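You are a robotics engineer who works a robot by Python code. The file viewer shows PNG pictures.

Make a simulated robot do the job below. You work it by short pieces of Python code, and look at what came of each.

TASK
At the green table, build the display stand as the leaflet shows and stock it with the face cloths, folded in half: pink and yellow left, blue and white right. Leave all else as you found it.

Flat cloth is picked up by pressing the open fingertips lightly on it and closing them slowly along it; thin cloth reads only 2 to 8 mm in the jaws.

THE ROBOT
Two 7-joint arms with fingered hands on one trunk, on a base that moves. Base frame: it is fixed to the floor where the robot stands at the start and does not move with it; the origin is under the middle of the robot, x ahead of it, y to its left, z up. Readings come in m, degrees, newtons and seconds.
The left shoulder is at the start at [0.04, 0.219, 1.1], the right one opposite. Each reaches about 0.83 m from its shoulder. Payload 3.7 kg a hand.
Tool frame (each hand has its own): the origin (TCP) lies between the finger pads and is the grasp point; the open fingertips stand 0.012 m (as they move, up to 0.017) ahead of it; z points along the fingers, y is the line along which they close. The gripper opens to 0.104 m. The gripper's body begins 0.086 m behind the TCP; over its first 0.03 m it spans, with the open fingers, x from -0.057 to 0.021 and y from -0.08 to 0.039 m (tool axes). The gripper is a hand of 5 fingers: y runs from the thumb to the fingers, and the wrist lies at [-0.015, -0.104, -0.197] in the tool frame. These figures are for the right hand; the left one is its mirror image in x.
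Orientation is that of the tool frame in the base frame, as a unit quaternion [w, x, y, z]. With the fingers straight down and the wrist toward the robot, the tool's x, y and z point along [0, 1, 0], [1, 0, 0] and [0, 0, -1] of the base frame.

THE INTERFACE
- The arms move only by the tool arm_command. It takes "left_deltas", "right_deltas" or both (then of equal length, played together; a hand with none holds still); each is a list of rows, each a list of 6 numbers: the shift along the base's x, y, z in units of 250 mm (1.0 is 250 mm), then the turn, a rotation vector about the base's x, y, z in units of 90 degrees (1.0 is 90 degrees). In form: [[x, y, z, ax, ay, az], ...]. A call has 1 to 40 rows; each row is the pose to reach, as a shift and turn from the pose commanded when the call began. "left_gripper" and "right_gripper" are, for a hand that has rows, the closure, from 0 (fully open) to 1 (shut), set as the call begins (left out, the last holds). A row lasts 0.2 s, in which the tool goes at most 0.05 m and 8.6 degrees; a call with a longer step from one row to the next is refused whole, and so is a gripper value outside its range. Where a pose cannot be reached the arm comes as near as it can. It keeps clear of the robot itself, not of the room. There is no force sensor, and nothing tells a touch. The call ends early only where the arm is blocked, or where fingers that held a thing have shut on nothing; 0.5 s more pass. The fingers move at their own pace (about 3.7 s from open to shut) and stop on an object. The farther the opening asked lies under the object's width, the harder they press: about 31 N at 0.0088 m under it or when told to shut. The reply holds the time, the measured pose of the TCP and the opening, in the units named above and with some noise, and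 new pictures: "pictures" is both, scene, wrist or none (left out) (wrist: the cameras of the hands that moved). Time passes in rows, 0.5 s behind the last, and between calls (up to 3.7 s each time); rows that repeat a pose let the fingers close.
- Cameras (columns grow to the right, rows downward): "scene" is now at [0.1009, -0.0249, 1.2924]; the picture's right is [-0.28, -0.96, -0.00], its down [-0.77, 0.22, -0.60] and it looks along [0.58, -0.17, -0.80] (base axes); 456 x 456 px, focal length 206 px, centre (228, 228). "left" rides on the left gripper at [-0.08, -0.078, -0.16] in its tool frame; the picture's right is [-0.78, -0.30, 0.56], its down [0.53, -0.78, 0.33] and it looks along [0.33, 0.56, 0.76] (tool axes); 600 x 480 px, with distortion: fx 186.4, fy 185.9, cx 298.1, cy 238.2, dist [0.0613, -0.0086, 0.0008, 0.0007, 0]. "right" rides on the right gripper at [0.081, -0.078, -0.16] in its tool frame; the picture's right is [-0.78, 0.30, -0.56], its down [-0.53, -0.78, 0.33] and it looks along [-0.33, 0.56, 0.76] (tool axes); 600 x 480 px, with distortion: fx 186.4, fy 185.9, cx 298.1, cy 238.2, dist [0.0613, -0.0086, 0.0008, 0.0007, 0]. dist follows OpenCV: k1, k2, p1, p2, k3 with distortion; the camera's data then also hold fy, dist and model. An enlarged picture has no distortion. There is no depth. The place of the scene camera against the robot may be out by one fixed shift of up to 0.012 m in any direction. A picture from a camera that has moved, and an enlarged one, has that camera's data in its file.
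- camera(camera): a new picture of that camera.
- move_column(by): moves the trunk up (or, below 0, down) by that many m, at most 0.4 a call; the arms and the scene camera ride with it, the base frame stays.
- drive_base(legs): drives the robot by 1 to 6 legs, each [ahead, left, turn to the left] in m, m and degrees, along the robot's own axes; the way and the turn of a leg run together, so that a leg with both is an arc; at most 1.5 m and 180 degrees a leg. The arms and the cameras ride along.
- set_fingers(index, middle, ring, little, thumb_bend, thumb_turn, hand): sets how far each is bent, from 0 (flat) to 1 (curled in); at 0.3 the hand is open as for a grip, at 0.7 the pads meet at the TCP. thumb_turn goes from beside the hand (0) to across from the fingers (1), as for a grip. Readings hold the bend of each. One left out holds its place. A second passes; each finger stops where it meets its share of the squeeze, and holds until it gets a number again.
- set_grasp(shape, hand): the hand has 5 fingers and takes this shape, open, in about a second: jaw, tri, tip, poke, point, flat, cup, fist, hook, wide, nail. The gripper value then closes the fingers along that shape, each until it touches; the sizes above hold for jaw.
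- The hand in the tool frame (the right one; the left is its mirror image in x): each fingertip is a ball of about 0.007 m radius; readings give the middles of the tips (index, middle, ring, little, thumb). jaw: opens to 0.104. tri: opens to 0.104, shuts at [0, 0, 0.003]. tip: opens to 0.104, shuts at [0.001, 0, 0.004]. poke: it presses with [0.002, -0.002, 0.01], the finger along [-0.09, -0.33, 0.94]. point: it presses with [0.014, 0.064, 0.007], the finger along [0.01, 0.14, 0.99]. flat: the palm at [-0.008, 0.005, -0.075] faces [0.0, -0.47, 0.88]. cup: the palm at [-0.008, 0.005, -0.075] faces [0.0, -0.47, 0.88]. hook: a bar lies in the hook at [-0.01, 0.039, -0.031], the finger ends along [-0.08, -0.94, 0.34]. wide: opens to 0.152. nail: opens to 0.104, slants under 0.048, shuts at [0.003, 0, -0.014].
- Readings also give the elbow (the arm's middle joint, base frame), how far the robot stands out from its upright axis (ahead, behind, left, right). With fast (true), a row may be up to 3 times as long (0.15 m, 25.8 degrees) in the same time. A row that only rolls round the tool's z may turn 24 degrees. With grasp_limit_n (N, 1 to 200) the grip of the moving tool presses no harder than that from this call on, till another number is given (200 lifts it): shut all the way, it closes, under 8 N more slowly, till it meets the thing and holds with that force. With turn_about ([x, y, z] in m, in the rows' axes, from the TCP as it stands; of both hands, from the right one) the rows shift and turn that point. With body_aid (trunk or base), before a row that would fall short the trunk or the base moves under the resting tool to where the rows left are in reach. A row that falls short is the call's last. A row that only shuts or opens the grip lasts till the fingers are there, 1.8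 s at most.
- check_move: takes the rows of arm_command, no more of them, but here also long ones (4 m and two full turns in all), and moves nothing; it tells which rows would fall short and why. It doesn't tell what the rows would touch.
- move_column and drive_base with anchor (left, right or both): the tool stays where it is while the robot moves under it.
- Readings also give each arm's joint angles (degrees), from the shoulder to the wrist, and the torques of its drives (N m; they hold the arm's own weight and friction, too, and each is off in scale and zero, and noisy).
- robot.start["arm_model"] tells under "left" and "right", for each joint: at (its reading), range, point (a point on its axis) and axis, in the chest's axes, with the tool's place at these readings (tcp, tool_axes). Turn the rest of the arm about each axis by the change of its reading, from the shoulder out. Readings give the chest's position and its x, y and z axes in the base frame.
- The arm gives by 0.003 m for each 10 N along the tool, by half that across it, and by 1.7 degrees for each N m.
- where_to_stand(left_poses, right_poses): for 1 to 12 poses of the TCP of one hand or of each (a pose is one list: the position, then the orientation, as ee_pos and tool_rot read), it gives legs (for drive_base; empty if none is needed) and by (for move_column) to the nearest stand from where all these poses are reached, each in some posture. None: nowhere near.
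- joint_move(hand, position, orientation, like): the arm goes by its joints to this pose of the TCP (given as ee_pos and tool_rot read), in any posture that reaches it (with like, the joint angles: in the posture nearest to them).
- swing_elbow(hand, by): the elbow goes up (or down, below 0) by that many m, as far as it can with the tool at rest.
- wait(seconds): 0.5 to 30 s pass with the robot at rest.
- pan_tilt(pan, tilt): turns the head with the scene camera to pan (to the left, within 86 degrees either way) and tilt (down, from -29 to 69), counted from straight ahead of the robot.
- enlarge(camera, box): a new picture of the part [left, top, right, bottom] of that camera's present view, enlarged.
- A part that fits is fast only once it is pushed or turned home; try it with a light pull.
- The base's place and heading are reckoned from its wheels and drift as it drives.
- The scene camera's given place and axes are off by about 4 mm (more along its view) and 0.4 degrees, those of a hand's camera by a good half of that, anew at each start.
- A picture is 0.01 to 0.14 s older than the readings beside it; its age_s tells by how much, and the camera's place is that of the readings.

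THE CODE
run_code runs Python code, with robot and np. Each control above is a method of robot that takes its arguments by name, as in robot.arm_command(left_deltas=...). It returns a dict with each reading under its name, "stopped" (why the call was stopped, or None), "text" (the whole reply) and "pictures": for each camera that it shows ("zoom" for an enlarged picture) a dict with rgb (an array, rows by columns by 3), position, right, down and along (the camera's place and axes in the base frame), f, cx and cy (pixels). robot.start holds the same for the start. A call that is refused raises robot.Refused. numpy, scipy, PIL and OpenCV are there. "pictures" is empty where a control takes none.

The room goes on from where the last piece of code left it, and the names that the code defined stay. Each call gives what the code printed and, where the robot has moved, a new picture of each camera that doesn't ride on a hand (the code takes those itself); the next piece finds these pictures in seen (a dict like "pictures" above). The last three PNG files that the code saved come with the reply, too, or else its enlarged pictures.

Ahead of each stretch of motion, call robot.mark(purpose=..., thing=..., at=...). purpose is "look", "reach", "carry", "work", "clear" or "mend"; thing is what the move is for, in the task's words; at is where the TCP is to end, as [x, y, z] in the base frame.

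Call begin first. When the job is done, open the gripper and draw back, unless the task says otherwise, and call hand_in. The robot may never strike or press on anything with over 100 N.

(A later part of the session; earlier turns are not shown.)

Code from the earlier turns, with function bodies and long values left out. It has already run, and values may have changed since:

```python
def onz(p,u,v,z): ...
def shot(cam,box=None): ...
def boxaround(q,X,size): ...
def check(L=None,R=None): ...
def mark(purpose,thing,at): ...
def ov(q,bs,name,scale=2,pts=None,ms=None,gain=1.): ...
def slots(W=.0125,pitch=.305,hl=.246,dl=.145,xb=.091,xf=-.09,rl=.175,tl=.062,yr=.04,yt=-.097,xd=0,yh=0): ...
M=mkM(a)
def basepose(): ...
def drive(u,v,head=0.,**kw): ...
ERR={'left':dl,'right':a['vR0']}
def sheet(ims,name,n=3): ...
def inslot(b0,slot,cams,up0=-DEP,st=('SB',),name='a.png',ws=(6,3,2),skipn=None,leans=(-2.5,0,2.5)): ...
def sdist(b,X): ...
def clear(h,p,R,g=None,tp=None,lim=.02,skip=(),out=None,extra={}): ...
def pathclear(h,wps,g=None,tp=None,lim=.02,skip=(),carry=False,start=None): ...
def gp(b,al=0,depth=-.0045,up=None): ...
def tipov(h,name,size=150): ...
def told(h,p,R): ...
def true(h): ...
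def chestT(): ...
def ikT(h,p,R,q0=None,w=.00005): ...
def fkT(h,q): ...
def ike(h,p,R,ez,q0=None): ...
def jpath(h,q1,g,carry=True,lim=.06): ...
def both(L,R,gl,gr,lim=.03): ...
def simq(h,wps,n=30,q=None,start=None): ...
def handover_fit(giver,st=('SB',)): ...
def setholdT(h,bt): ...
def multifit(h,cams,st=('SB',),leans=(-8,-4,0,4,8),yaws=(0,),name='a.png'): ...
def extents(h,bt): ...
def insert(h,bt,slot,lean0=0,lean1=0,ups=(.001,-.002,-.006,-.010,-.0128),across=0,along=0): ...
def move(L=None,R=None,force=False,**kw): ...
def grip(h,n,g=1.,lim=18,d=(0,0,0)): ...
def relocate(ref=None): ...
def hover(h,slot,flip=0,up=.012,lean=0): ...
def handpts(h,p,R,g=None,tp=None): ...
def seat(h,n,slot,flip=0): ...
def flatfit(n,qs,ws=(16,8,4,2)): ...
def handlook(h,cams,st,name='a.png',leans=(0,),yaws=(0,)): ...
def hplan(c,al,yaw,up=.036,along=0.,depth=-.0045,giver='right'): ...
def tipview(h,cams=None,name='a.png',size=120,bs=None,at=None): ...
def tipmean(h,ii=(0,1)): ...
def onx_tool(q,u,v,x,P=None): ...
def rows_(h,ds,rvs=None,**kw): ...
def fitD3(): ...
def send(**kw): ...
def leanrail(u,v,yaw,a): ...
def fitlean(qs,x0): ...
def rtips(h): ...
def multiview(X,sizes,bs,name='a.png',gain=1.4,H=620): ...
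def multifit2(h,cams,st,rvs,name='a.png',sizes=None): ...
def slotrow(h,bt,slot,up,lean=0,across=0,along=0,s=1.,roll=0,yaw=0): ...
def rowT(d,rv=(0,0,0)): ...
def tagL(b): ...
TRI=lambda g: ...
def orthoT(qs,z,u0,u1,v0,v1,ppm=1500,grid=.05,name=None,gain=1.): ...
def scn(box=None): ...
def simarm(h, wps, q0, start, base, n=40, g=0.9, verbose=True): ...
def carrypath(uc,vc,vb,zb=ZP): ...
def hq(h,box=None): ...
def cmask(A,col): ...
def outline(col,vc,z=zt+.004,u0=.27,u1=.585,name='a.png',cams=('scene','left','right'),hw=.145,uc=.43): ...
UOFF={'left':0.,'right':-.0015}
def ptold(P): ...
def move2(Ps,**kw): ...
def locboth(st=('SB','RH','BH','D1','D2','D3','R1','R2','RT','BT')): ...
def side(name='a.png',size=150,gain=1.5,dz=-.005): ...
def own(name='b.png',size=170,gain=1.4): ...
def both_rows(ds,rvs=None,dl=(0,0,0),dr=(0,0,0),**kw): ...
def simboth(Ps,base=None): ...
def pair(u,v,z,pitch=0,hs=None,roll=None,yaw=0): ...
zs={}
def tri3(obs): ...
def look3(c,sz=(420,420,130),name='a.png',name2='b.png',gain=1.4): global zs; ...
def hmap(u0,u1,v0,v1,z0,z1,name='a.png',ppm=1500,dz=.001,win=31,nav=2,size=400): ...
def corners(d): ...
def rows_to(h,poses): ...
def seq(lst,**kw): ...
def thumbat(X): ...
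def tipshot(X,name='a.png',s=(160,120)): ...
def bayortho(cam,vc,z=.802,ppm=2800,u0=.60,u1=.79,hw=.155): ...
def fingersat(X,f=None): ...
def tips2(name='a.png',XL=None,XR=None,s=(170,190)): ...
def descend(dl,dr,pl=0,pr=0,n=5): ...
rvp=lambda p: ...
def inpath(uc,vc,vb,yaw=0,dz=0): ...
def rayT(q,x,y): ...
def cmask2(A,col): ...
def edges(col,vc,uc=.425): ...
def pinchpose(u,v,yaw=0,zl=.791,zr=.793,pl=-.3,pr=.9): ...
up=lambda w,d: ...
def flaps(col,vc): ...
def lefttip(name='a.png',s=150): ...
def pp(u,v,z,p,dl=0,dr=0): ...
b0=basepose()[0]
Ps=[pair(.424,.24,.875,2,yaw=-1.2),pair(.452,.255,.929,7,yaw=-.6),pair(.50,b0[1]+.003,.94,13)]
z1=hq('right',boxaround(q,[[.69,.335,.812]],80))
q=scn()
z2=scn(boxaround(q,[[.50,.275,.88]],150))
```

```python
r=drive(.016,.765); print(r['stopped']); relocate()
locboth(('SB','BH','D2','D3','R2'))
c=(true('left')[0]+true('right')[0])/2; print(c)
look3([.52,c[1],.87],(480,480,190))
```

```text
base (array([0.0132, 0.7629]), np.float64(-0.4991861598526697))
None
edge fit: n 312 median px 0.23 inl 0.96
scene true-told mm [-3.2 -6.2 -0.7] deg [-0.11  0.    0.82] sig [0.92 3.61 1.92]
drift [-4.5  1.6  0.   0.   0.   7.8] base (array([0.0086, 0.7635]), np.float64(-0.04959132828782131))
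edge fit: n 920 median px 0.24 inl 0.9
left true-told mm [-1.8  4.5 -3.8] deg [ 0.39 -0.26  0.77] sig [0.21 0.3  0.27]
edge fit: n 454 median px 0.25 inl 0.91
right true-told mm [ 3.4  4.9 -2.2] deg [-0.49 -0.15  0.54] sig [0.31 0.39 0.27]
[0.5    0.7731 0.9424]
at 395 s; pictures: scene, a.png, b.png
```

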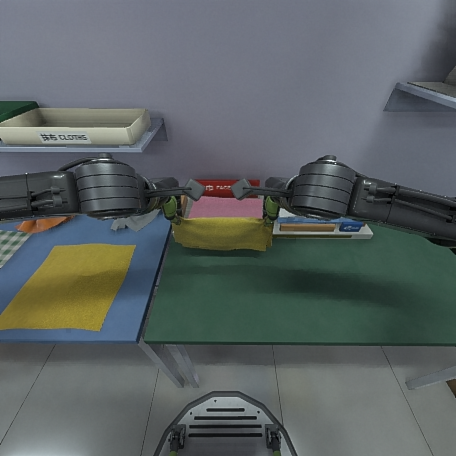

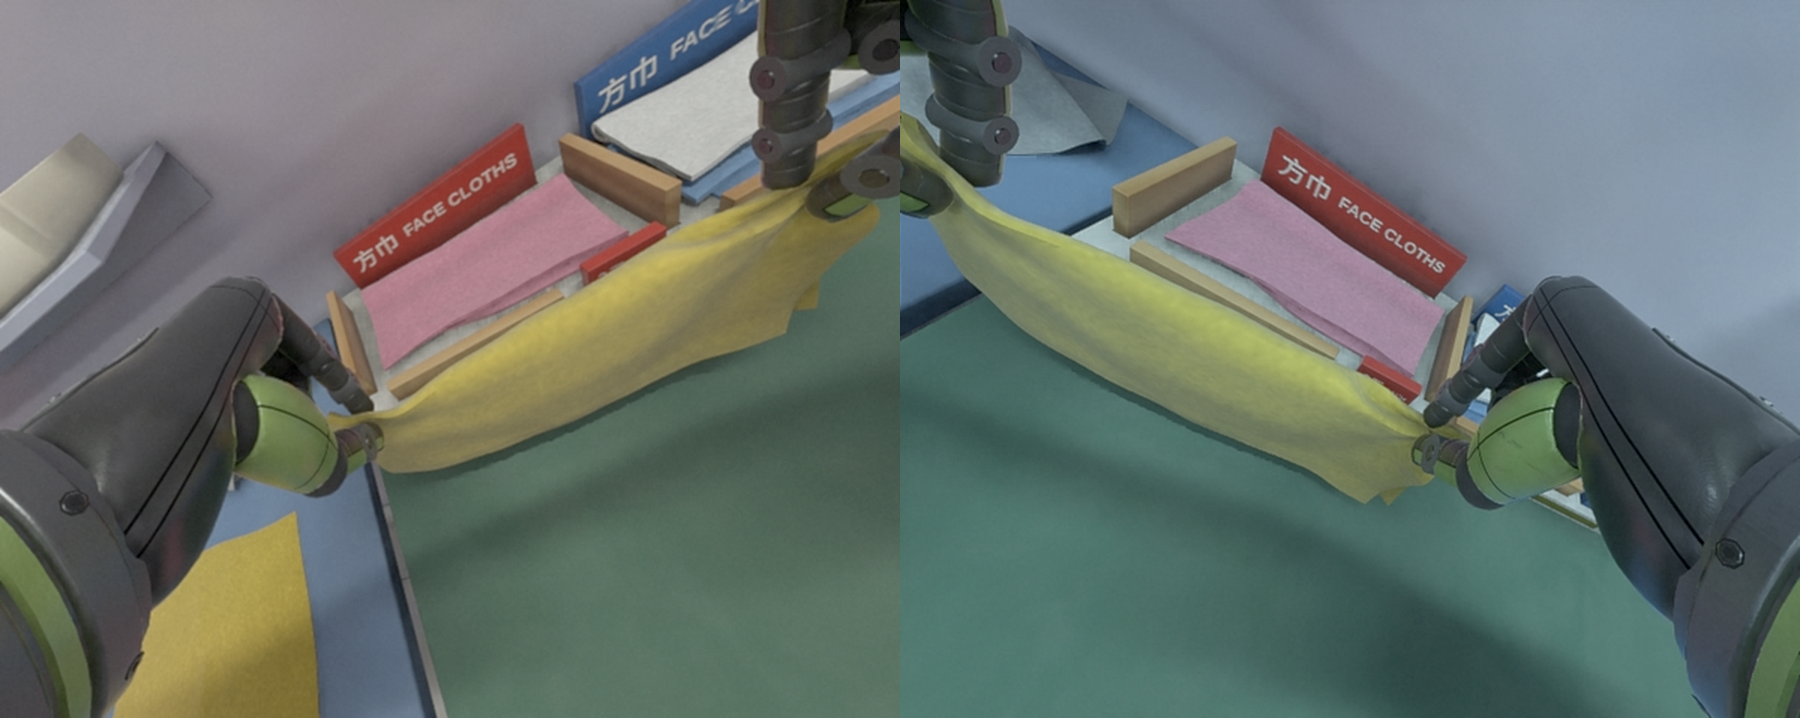

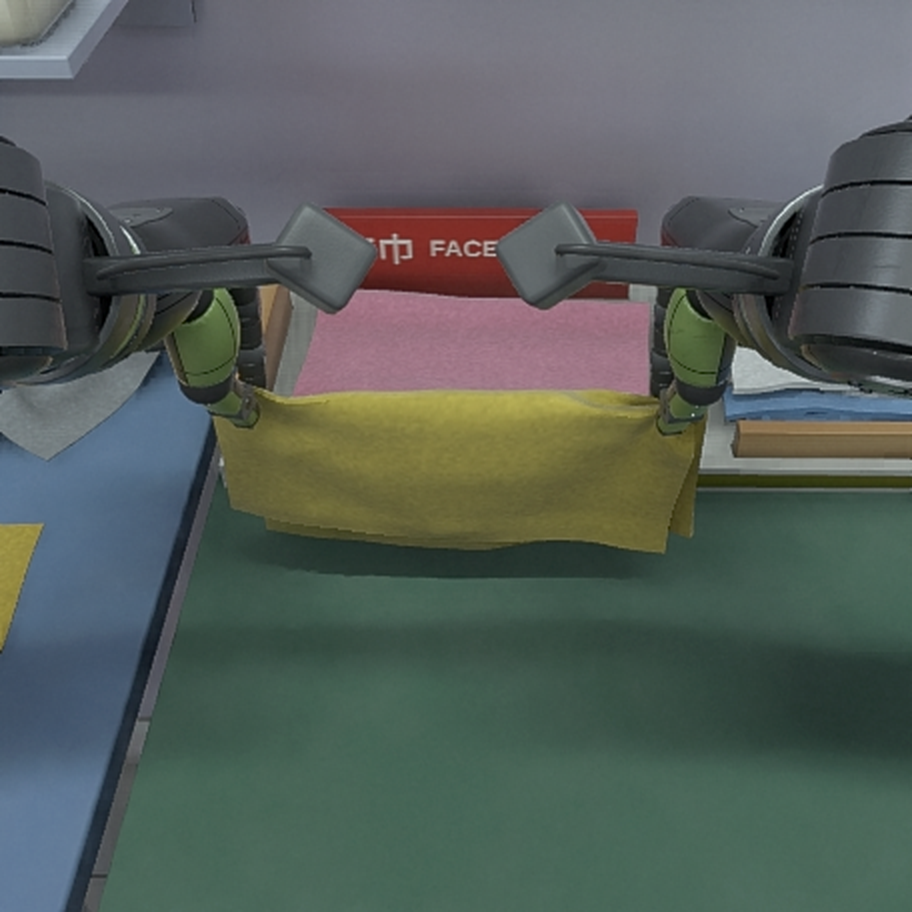

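```python
cs=corners(dict(nearR=dict(scene=(665,554),left=(786,335),right=(468,502)),farR=dict(scene=(693,537),left=(818,308),right=(487,502))))
for n,p in(('nearL',(231,511)),('farL',(266,530))): print(n,[onz(zs['scene'],p[0]/2,p[1]/2,z).round(4) for z in(.81,.825,.84)])
print(true('left')[0],true('right')[0])
q=shot('left'); ov(hq('left',boxaround(q,[[.69,.595,.812]],70)),[],'a.png',1.5,gain=1.5)
vb=.772
Ps=[pair(.55,vb,.93,16),pair(.59,vb,.912,19),pair(.627,vb,.893,22),pair(.665,vb,.877,24),pair(.705,vb,.86,25),pair(.725,vb,.85,25),pair(.74,vb,.837,24)]
L,R=simboth(Ps)
```

```text
nearR [0.498  0.6523 0.8116] [2.1, 2.4, 1.8]
farR [0.4982 0.6401 0.8261] [4.1, 2.1, 4.2]
nearL [array([0.5325, 0.9132, 0.81  ]), array([0.5191, 0.908 , 0.825 ]), array([0.5057, 0.9028, 0.84  ])]
farL [array([0.5173, 0.8891, 0.81  ]), array([0.5044, 0.8847, 0.825 ]), array([0.4916, 0.8803, 0.84  ])]
[0.4967 0.8769 0.9423] [0.5033 0.6693 0.9426]
left end q [ 85.  24. -97.  68.  32. -41.  76.] margins [ 69.  47.  50.  19. 113.  36.  86.] elbow [0.35 1.09 1.03] minz 1.03 {'shelf2': (18.2, 'wristbig', 0.92), 'arm-shelf2': (33.0, '', 0.9), 'RH': (8.3, 'f1', 1.0), 'D2': (28.9, 'f1', 1.0)}
right end q [ 77.  23. -83.  68.  26. -46.  69.] margins [ 83.  46.  64.  19. 118.  26.  91.] elbow [0.35 0.44 0.99] minz 0.99 {'D3': (20.8, 'f1', 1.0), 'RH': (8.5, 'f1', 1.0)}
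{'hands': (21.6, 'cam/cam', 0.0)}
at 395 s; pictures: a.png
```

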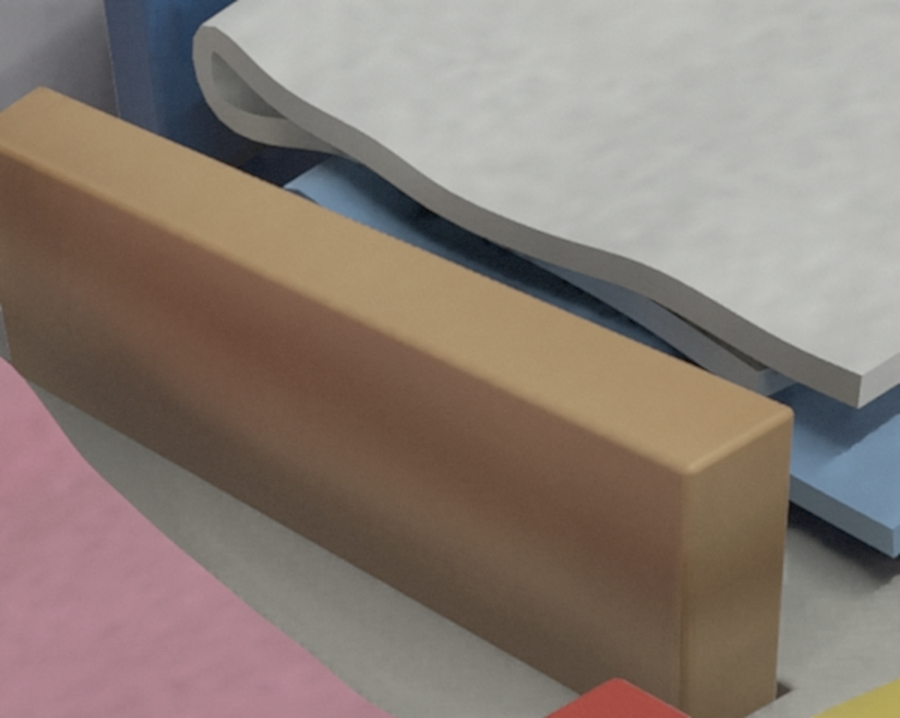

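```python
vb=.771
ERR['left'][:3]=[.001,.0045,-.0042]; ERR['right'][:3]=[.0055,.004,-.0038]
Ps=[pair(.55,vb,.93,16),pair(.59,vb,.912,19),pair(.625,vb,.893,22),pair(.662,vb,.877,24),pair(.70,vb,.861,25),pair(.72,vb,.85,25),pair(.732,vb,.837,24)]
mark('carry','yellow face cloth',[.732,vb,.837])
move2(Ps,step=.015,astep=3)
look3([.685,.771,.82],(480,480,95))
q=scn(); z1=scn(boxaround(q,[[.645,.84,.81]],50)); z2=scn(boxaround(q,[[.645,.70,.81]],50))
sheet([ov(z1,[],None,2,gain=1.6),ov(z2,[],None,2,gain=1.6)],'c.png',2)
```

```text
left T [0.7307 0.873  0.8416] ypr [-0.47 23.93 -5.26] w 0.0042 q [84.1, 26.4, -96.1, 73.1, 29.1, -43.5, 78.4] elbow [0.34 1.1  1.03]
right T [0.7311 0.6641 0.8411] ypr [-1.06 24.    5.79] w 0.0 q [76.1, 24.6, -82.5, 72.7, 24.4, -49.0, 71.5] elbow [0.34 0.43 0.99]
at 399 s; pictures: scene, a.png, b.png, c.png
```

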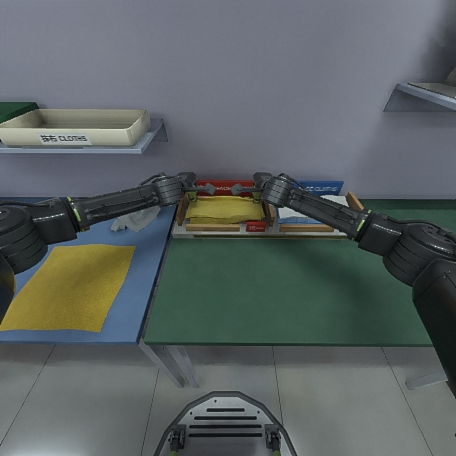

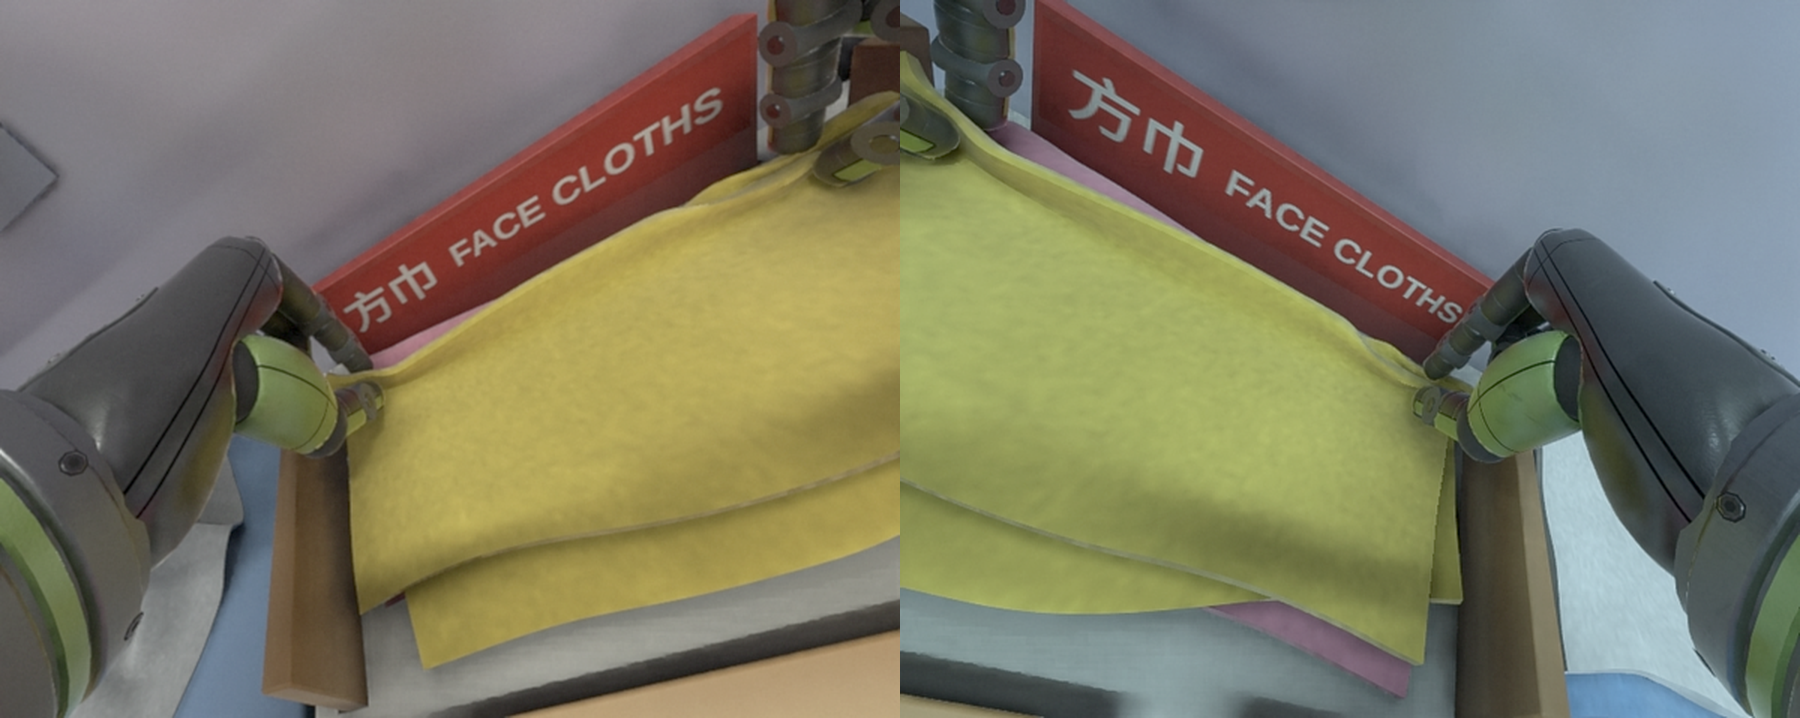

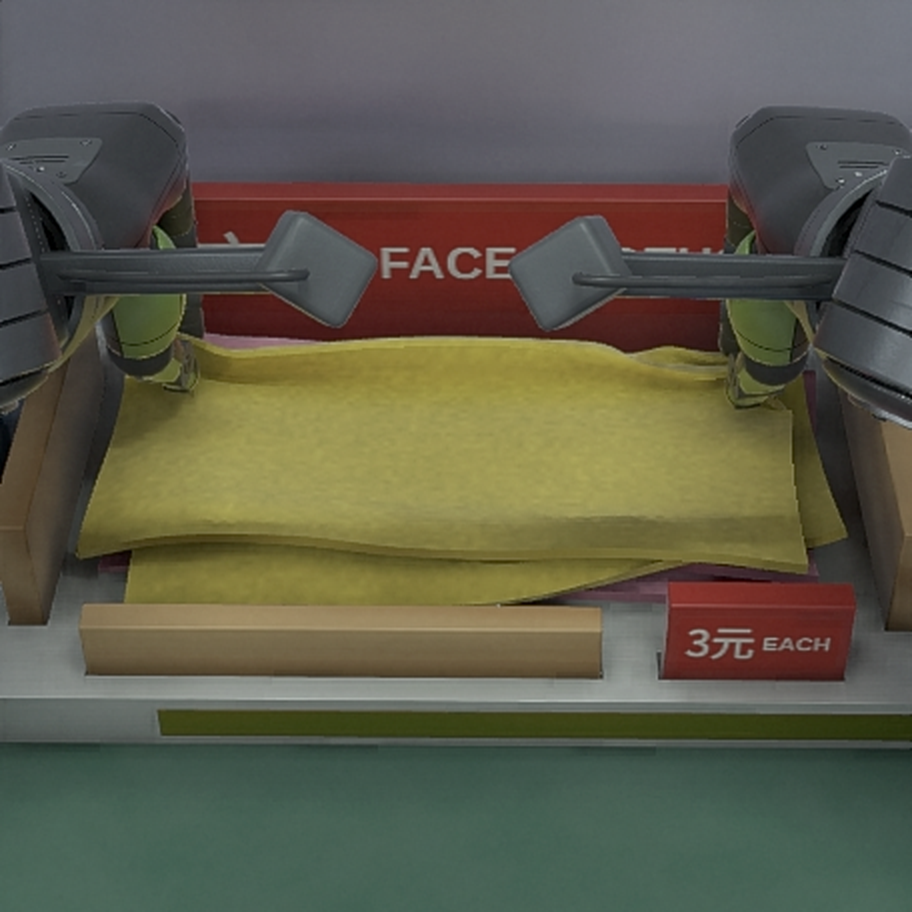

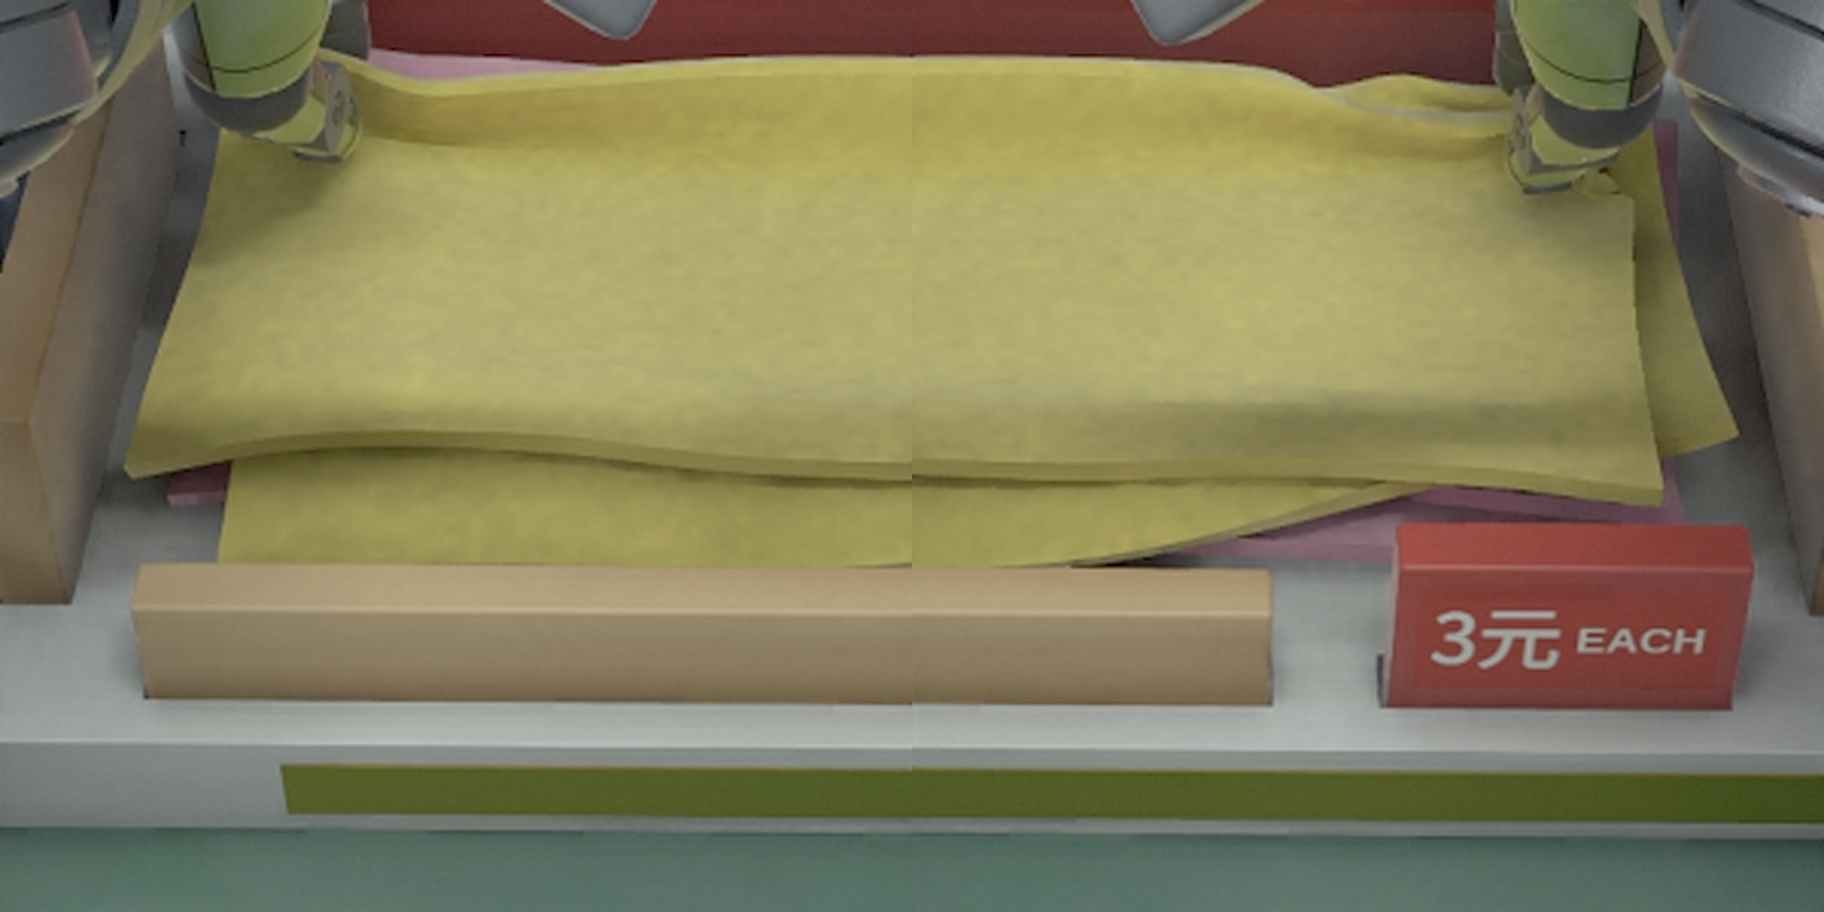

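```python
cs=corners(dict(topL=dict(scene=(75,552),left=(359,612)),topR=dict(scene=(808,565),right=(524,662)),botR=dict(scene=(848,536),right=(562,600))))
print([onz(zs['left'],426/1.5,668/1.5,z).round(4) for z in(.802,.806,.81)],[onz(zs['scene'],124/2,602/2,z).round(4) for z in(.802,.806,.81)])
print(cs['topR']-cs['botR'])
print([onz(zs['right'],506/1.5,697/1.5,z).round(4) for z in(.7985,.8035)])
```

```text
topL [0.6391 0.9015 0.8137] [0.5, 0.5]
topR [0.6338 0.6495 0.8129] [1.5, 1.5]
botR [0.6547 0.6322 0.8083] [1.0, 1.0]
[array([0.6226, 0.8844, 0.802 ]), array([0.6218, 0.8826, 0.806 ]), array([0.6209, 0.8807, 0.81  ])] [array([0.626 , 0.8838, 0.802 ]), array([0.6218, 0.8826, 0.806 ]), array([0.6175, 0.8815, 0.81  ])]
[-0.0209  0.0173  0.0046]
[array([0.6271, 0.6484, 0.7985]), array([0.6262, 0.6512, 0.8035])]
at 399 s; pictures: none, as the robot has not moved
```

```python
mark('carry','yellow face cloth',[.727,vb,.833])
seq([pp(.732,vb,.836,24,-.003,0),pp(.732,vb,.835,23,-.006,0),pp(.732,vb,.834,22,-.009,0),pp(.732,vb,.833,21,-.011,0)])
look3([.685,.771,.82],(480,480,95))
```

```text
left T [0.7206 0.8715 0.837 ] ypr [-0.73 20.72 -5.45] w 0.0042 q [84.9, 26.7, -96.4, 74.0, 34.2, -44.6, 75.4] elbow [0.34 1.11 1.03]
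right T [0.7324 0.6613 0.8369] ypr [-0.42 21.03  5.49] w 0.0 q [77.2, 23.9, -82.8, 70.1, 30.1, -48.6, 67.0] elbow [0.34 0.43 1.  ]
at 401 s; pictures: scene, a.png, b.png
```

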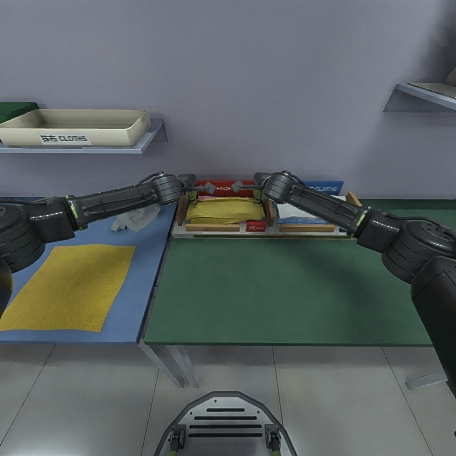

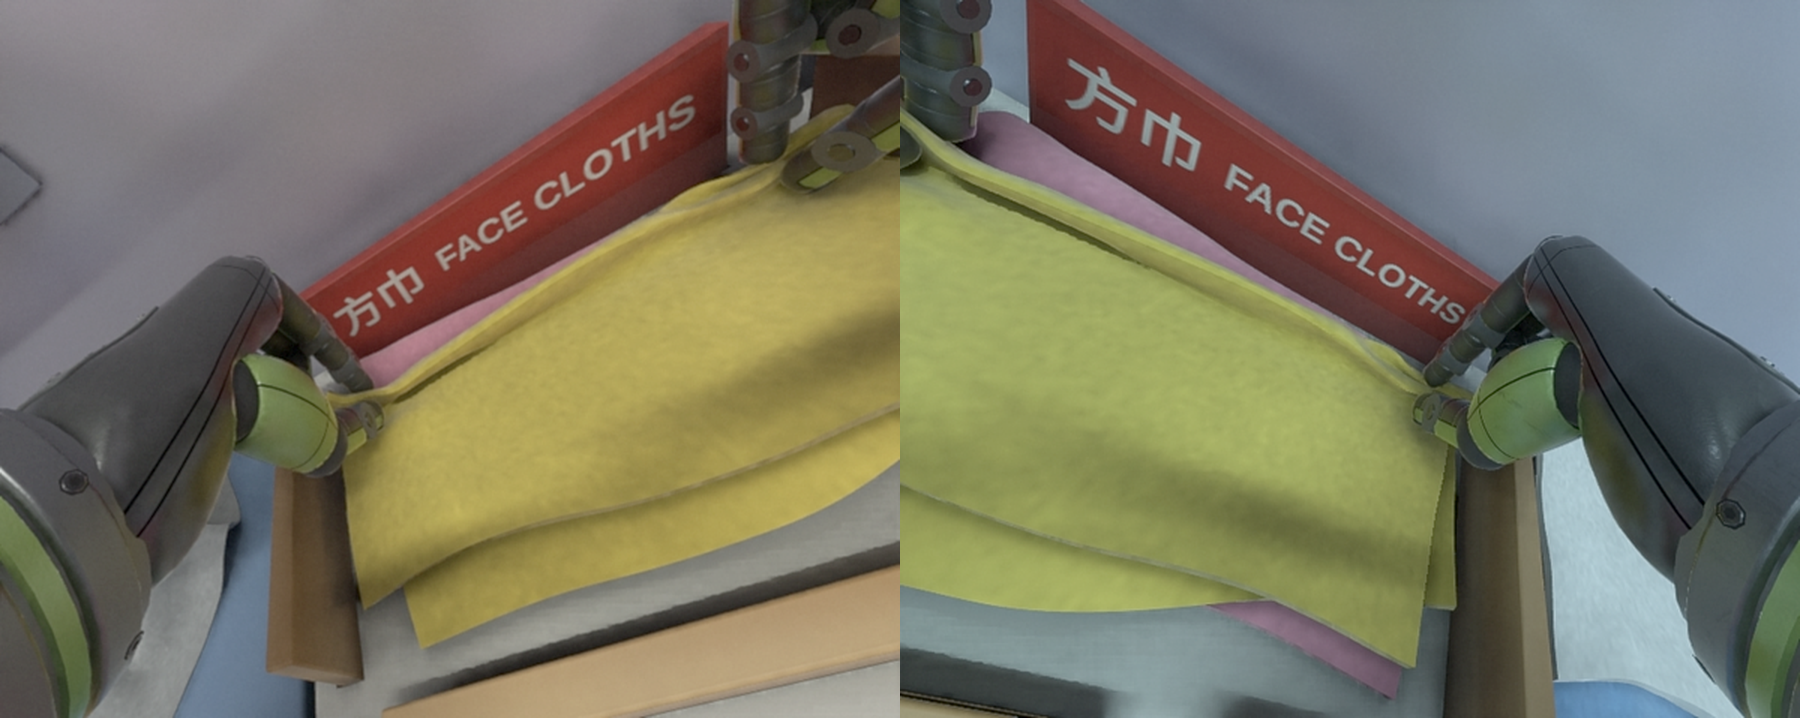

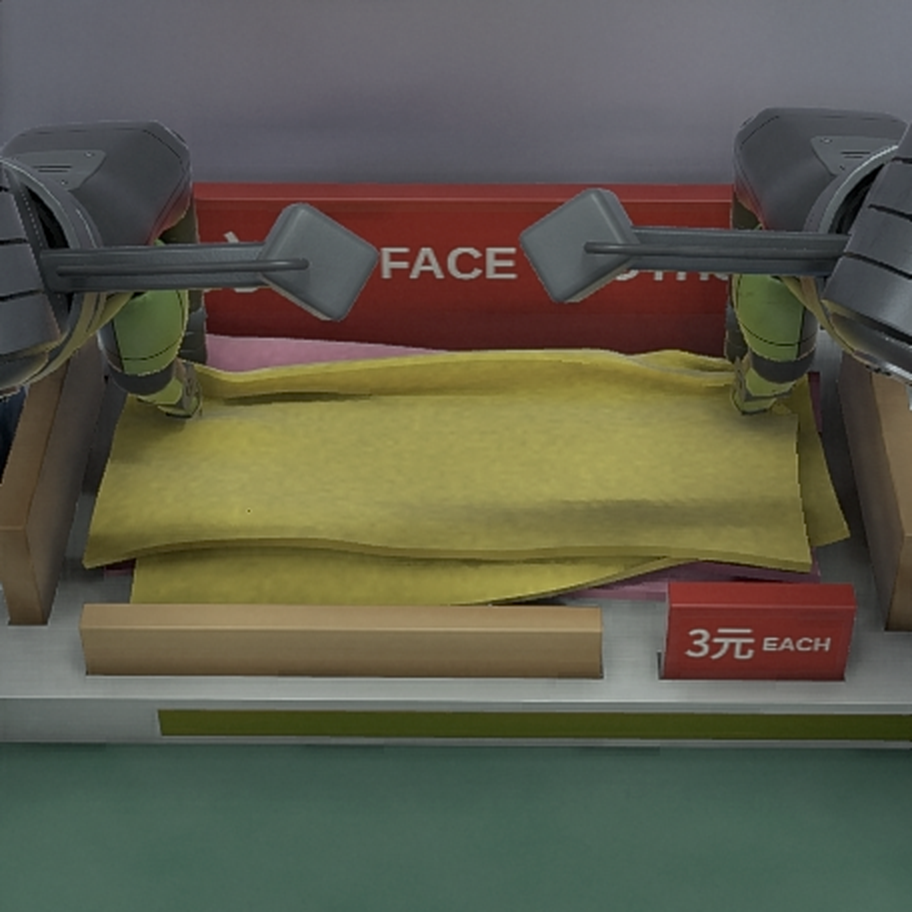

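```python
mark('clear','yellow face cloth',[.71,vb,.875])
seq([pp(.732,vb,.834,21,-.005,0),pp(.732,vb,.835,21,.0,0),pp(.732,vb,.835,21,.004,.001),pp(.732,vb,.836,21,.006,.002),pp(.732,vb,.84,21,.006,.002),pp(.732,vb,.848,23,.005,.002),pp(.730,vb,.858,25,.004,.001),pp(.724,vb,.868,26,.002,0),pp(.715,vb,.876,26)],left_gripper=.79,right_gripper=.79)
look3([.685,.771,.82],(480,480,95))
```

```text
left T [0.7138 0.8712 0.8802] ypr [-0.59 25.61 -5.74] w 0.025 q [88.3, 29.8, -96.3, 81.3, 29.9, -47.5, 79.8] elbow [0.34 1.12 1.05]
right T [0.7135 0.661  0.8794] ypr [-0.96 25.65  5.47] w 0.0234 q [79.0, 28.2, -81.6, 81.2, 25.2, -54.4, 71.9] elbow [0.34 0.41 1.01]
at 403 s; pictures: scene, a.png, b.png
```

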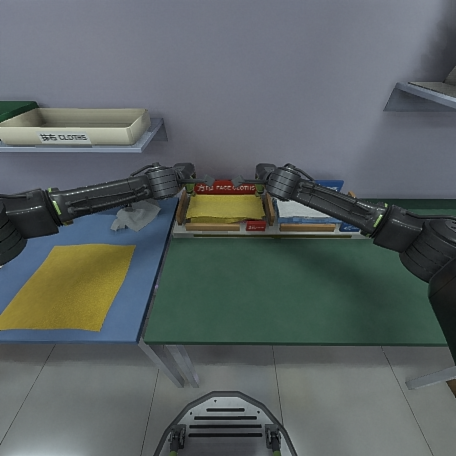

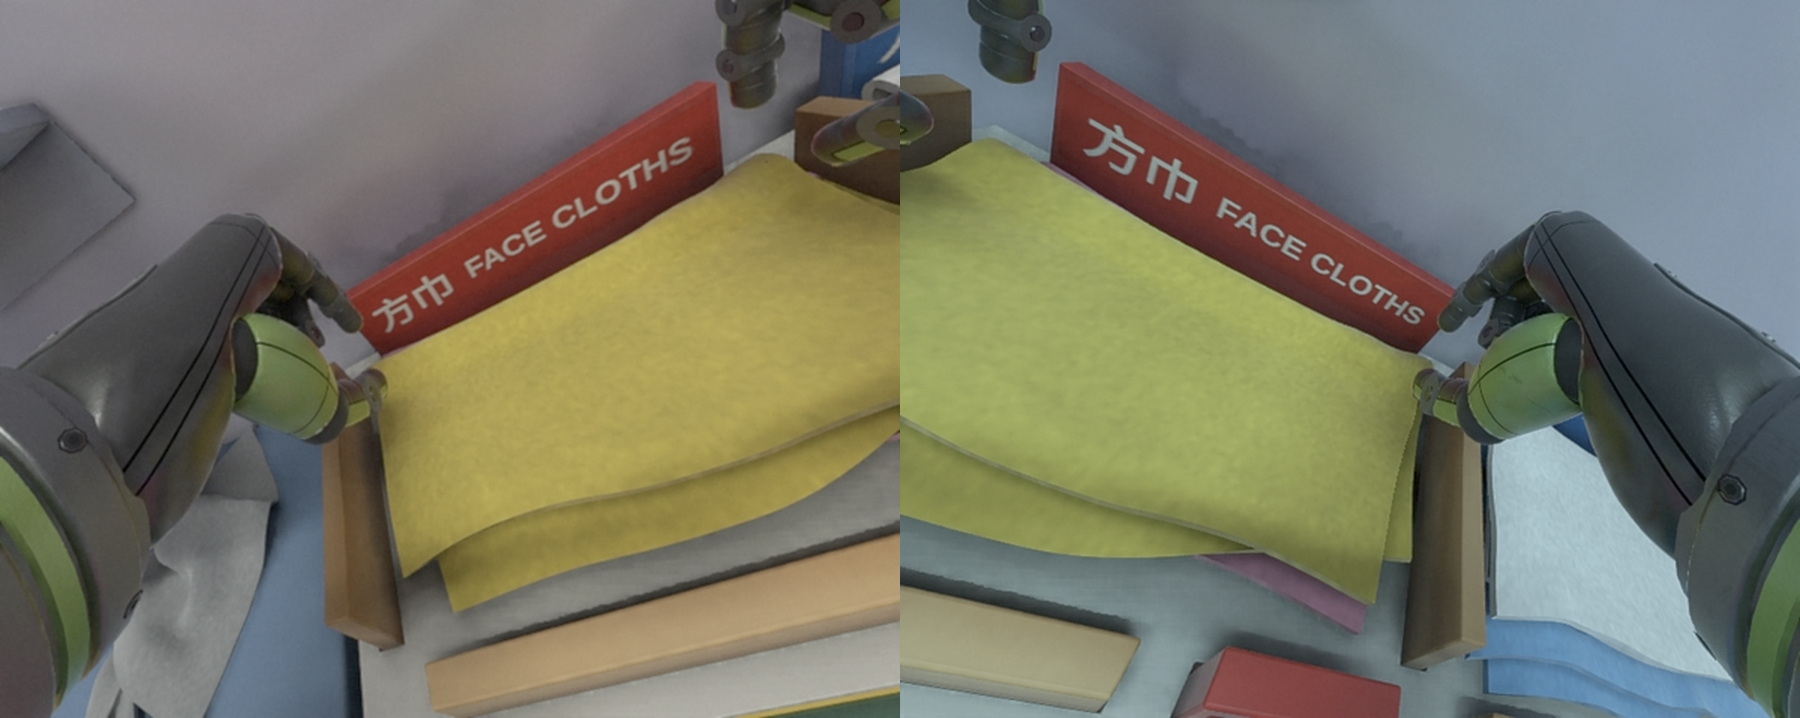

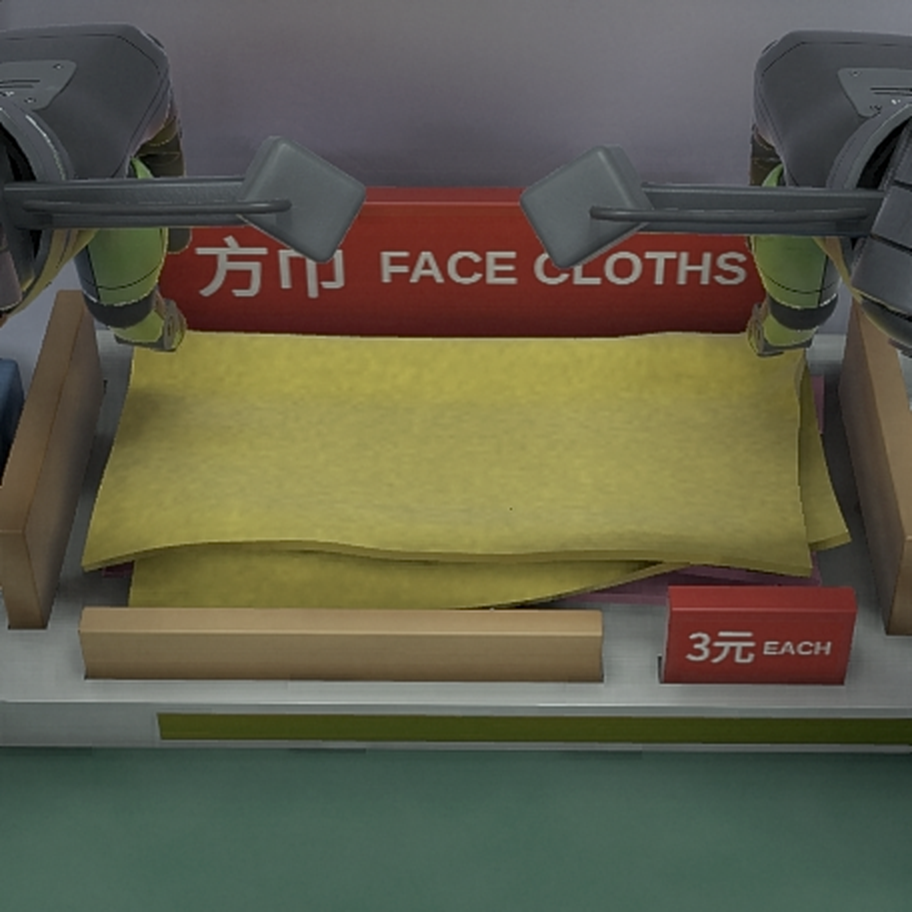

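```python
print(list(slots.keys()))
_=inslot(M['RT'],'Tl',['scene','left','right'],st=('SB','RH','D2','D3','R1','R2'),skipn='RT',name='a.png')
_=inslot(M['R1'],'Rl',['scene','left','right'],st=('SB','RH','D2','D3','R2'),skipn='R1',name='b.png')
```

```text
Traceback (most recent call last):
  File "code279", line 1, in <module>
    print(list(slots.keys()))
               ^^^^^^^^^^
AttributeError: 'function' object has no attribute 'keys'
at 403 s; pictures: none, as the robot has not moved
```

```python
_=inslot(M['RT'],'Tl',['scene','left','right'],st=('SB','RH','D2','D3','R1','R2'),skipn='RT',name='a.png')
_=inslot(M['R1'],'Rl',['scene','left','right'],st=('SB','RH','D2','D3','R2'),skipn='R1',name='b.png')
```

```text
part vs slot mm (across,along,up) [  0.21  -0.49 -11.7 ] yaw,lean,roll [ 0.   -0.32 -0.01] | ends across [0.21, 0.21] up [-11.7, -11.7]
score 118 of 180 sig up mm 0.18
part vs slot mm (across,along,up) [ -1.05  -0.31 -11.6 ] yaw,lean,roll [0.   0.33 0.1 ] | ends across [-1.05, -1.05] up [-11.5, -11.7]
score 522 of 586 sig up mm 0.13
at 403 s; pictures: a.png, b.png
```

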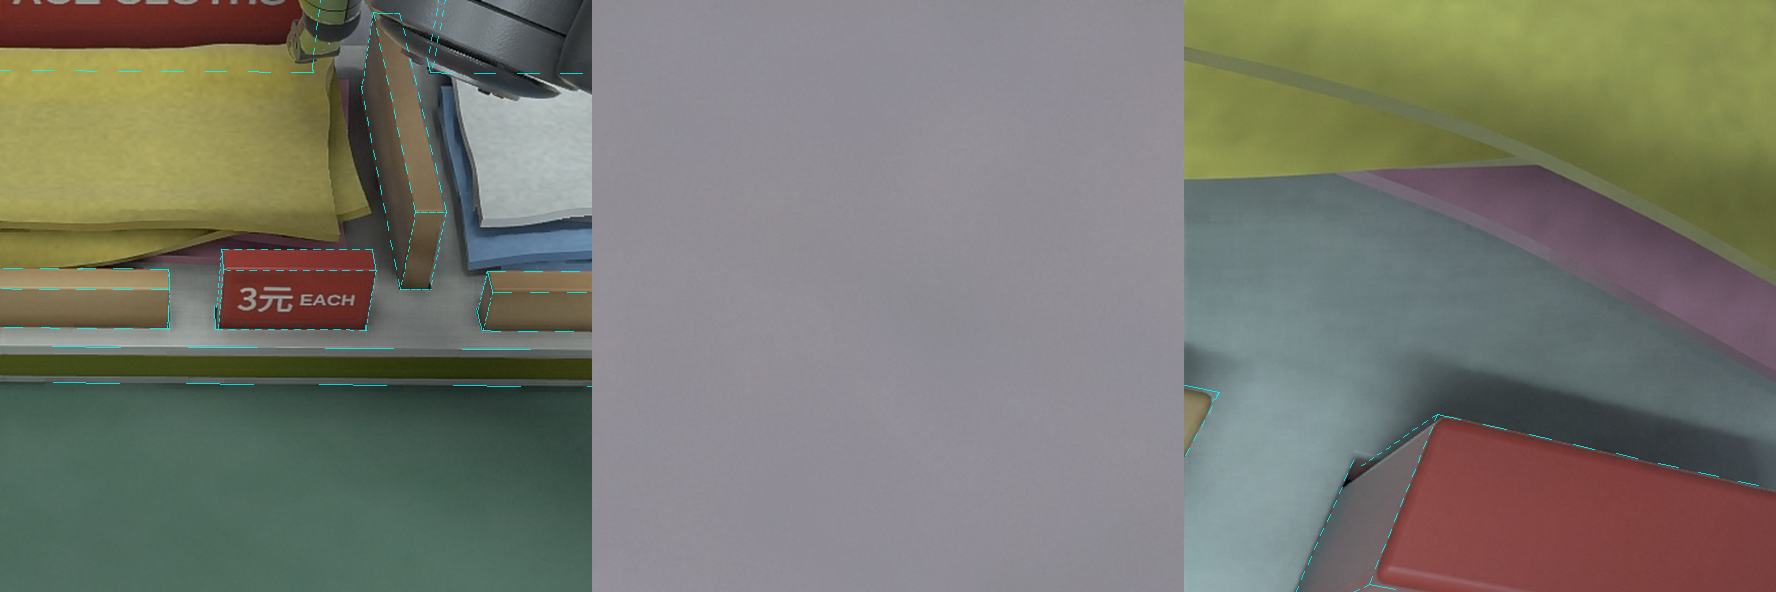

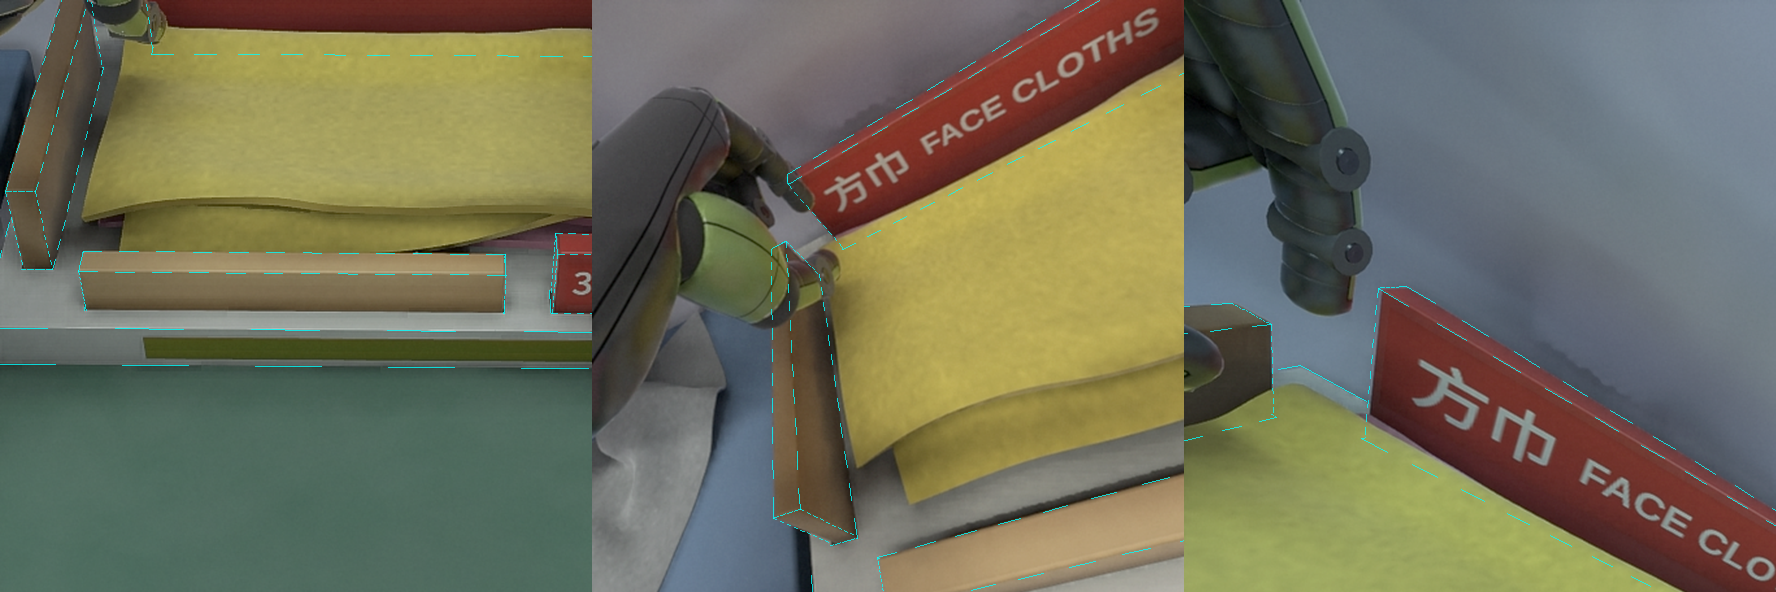

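```python
UOFF['right']=0
Ps=[pair(.66,vb,.895,22),pair(.54,.767,.895,10,hs=.11),pair(.43,.765,.86,0,hs=.115)]
L,R=simboth(Ps); check(L,R)
```

```text
left end q [ 95.  46. -96. 133.  55. -81.  92.] margins [ 73.  52.  51.  11. 109.  34.  80.] elbow [0.29 1.2  1.08] minz 1.05 {'shelf2': (10.5, 'wristbig', 0.0), 'arm-shelf2': (26.0, '', 0.0)}
right end q [ 80.  48. -79. 134.  51. -89.  86.] margins [ 87.  51.  65.  10. 113.  26.  86.] elbow [0.28 0.32 1.02] minz 1.01 {}
{'hands': (23.7, 'cam/cam', 0.21)}
every row is in reach
left fingertips at the last pose, as now bent (base frame): [[0.676, 0.704, 0.859], [0.659, 0.724, 0.909], [0.66, 0.741, 0.916], [0.663, 0.752, 0.922], [0.64, 0.716, 0.861]]
right fingertips at the last pose, as now bent (base frame): [[0.605, 0.49, 0.861], [0.579, 0.484, 0.911], [0.571, 0.469, 0.917], [0.567, 0.458, 0.923], [0.569, 0.502, 0.862]]
at 403 s; pictures: scene
```

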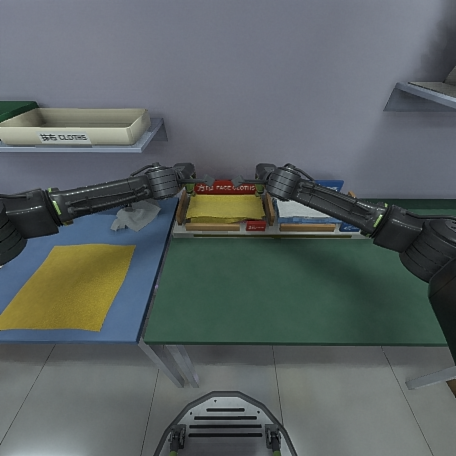

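```python
mark('clear','display stand',[.43,.765,.86])
move2(Ps,gl=0,gr=0,step=.026)
locboth(('SB','RH','BH','D2','D3','R1','R2','RT','BT'))
q=scn(); ov(scn(boxaround(q,[[.69,.62,.81]],220)),list(M.values()),'a.png',3)
ims=[]
for cam,X,s in(('right',[.69,.80,.81],260),('left',[.69,.55,.81],260)):
    q=shot(cam); ims.append(ov(hq(cam,boxaround(q,[X],s)),[],None,1.5,gain=1.4))
sheet(ims,'b.png',2)
```

```text
left T [0.4262 0.8734 0.8635] ypr [-0.27 -0.4  -5.24] w 0.0971 q [93.8, 46.3, -94.3, 133.1, 54.1, -81.3, 92.0] elbow [0.28 1.2  1.08]
right T [0.4239 0.6462 0.8645] ypr [-0.42  0.16  5.69] w 0.0978 q [79.5, 47.2, -78.7, 134.4, 50.5, -89.5, 86.4] elbow [0.28 0.32 1.02]
edge fit: n 2089 median px 0.38 inl 0.87
left true-told mm [-0.2  6.3 -5.8] deg [ 0.18 -0.02  0.35] sig [0.09 0.14 0.16]
edge fit: n 2002 median px 0.39 inl 0.89
right true-told mm [ 3.1  3.7 -3.4] deg [-0.41 -0.04  0.62] sig [0.07 0.11 0.14]
at 413 s; pictures: scene, a.png, b.png
```

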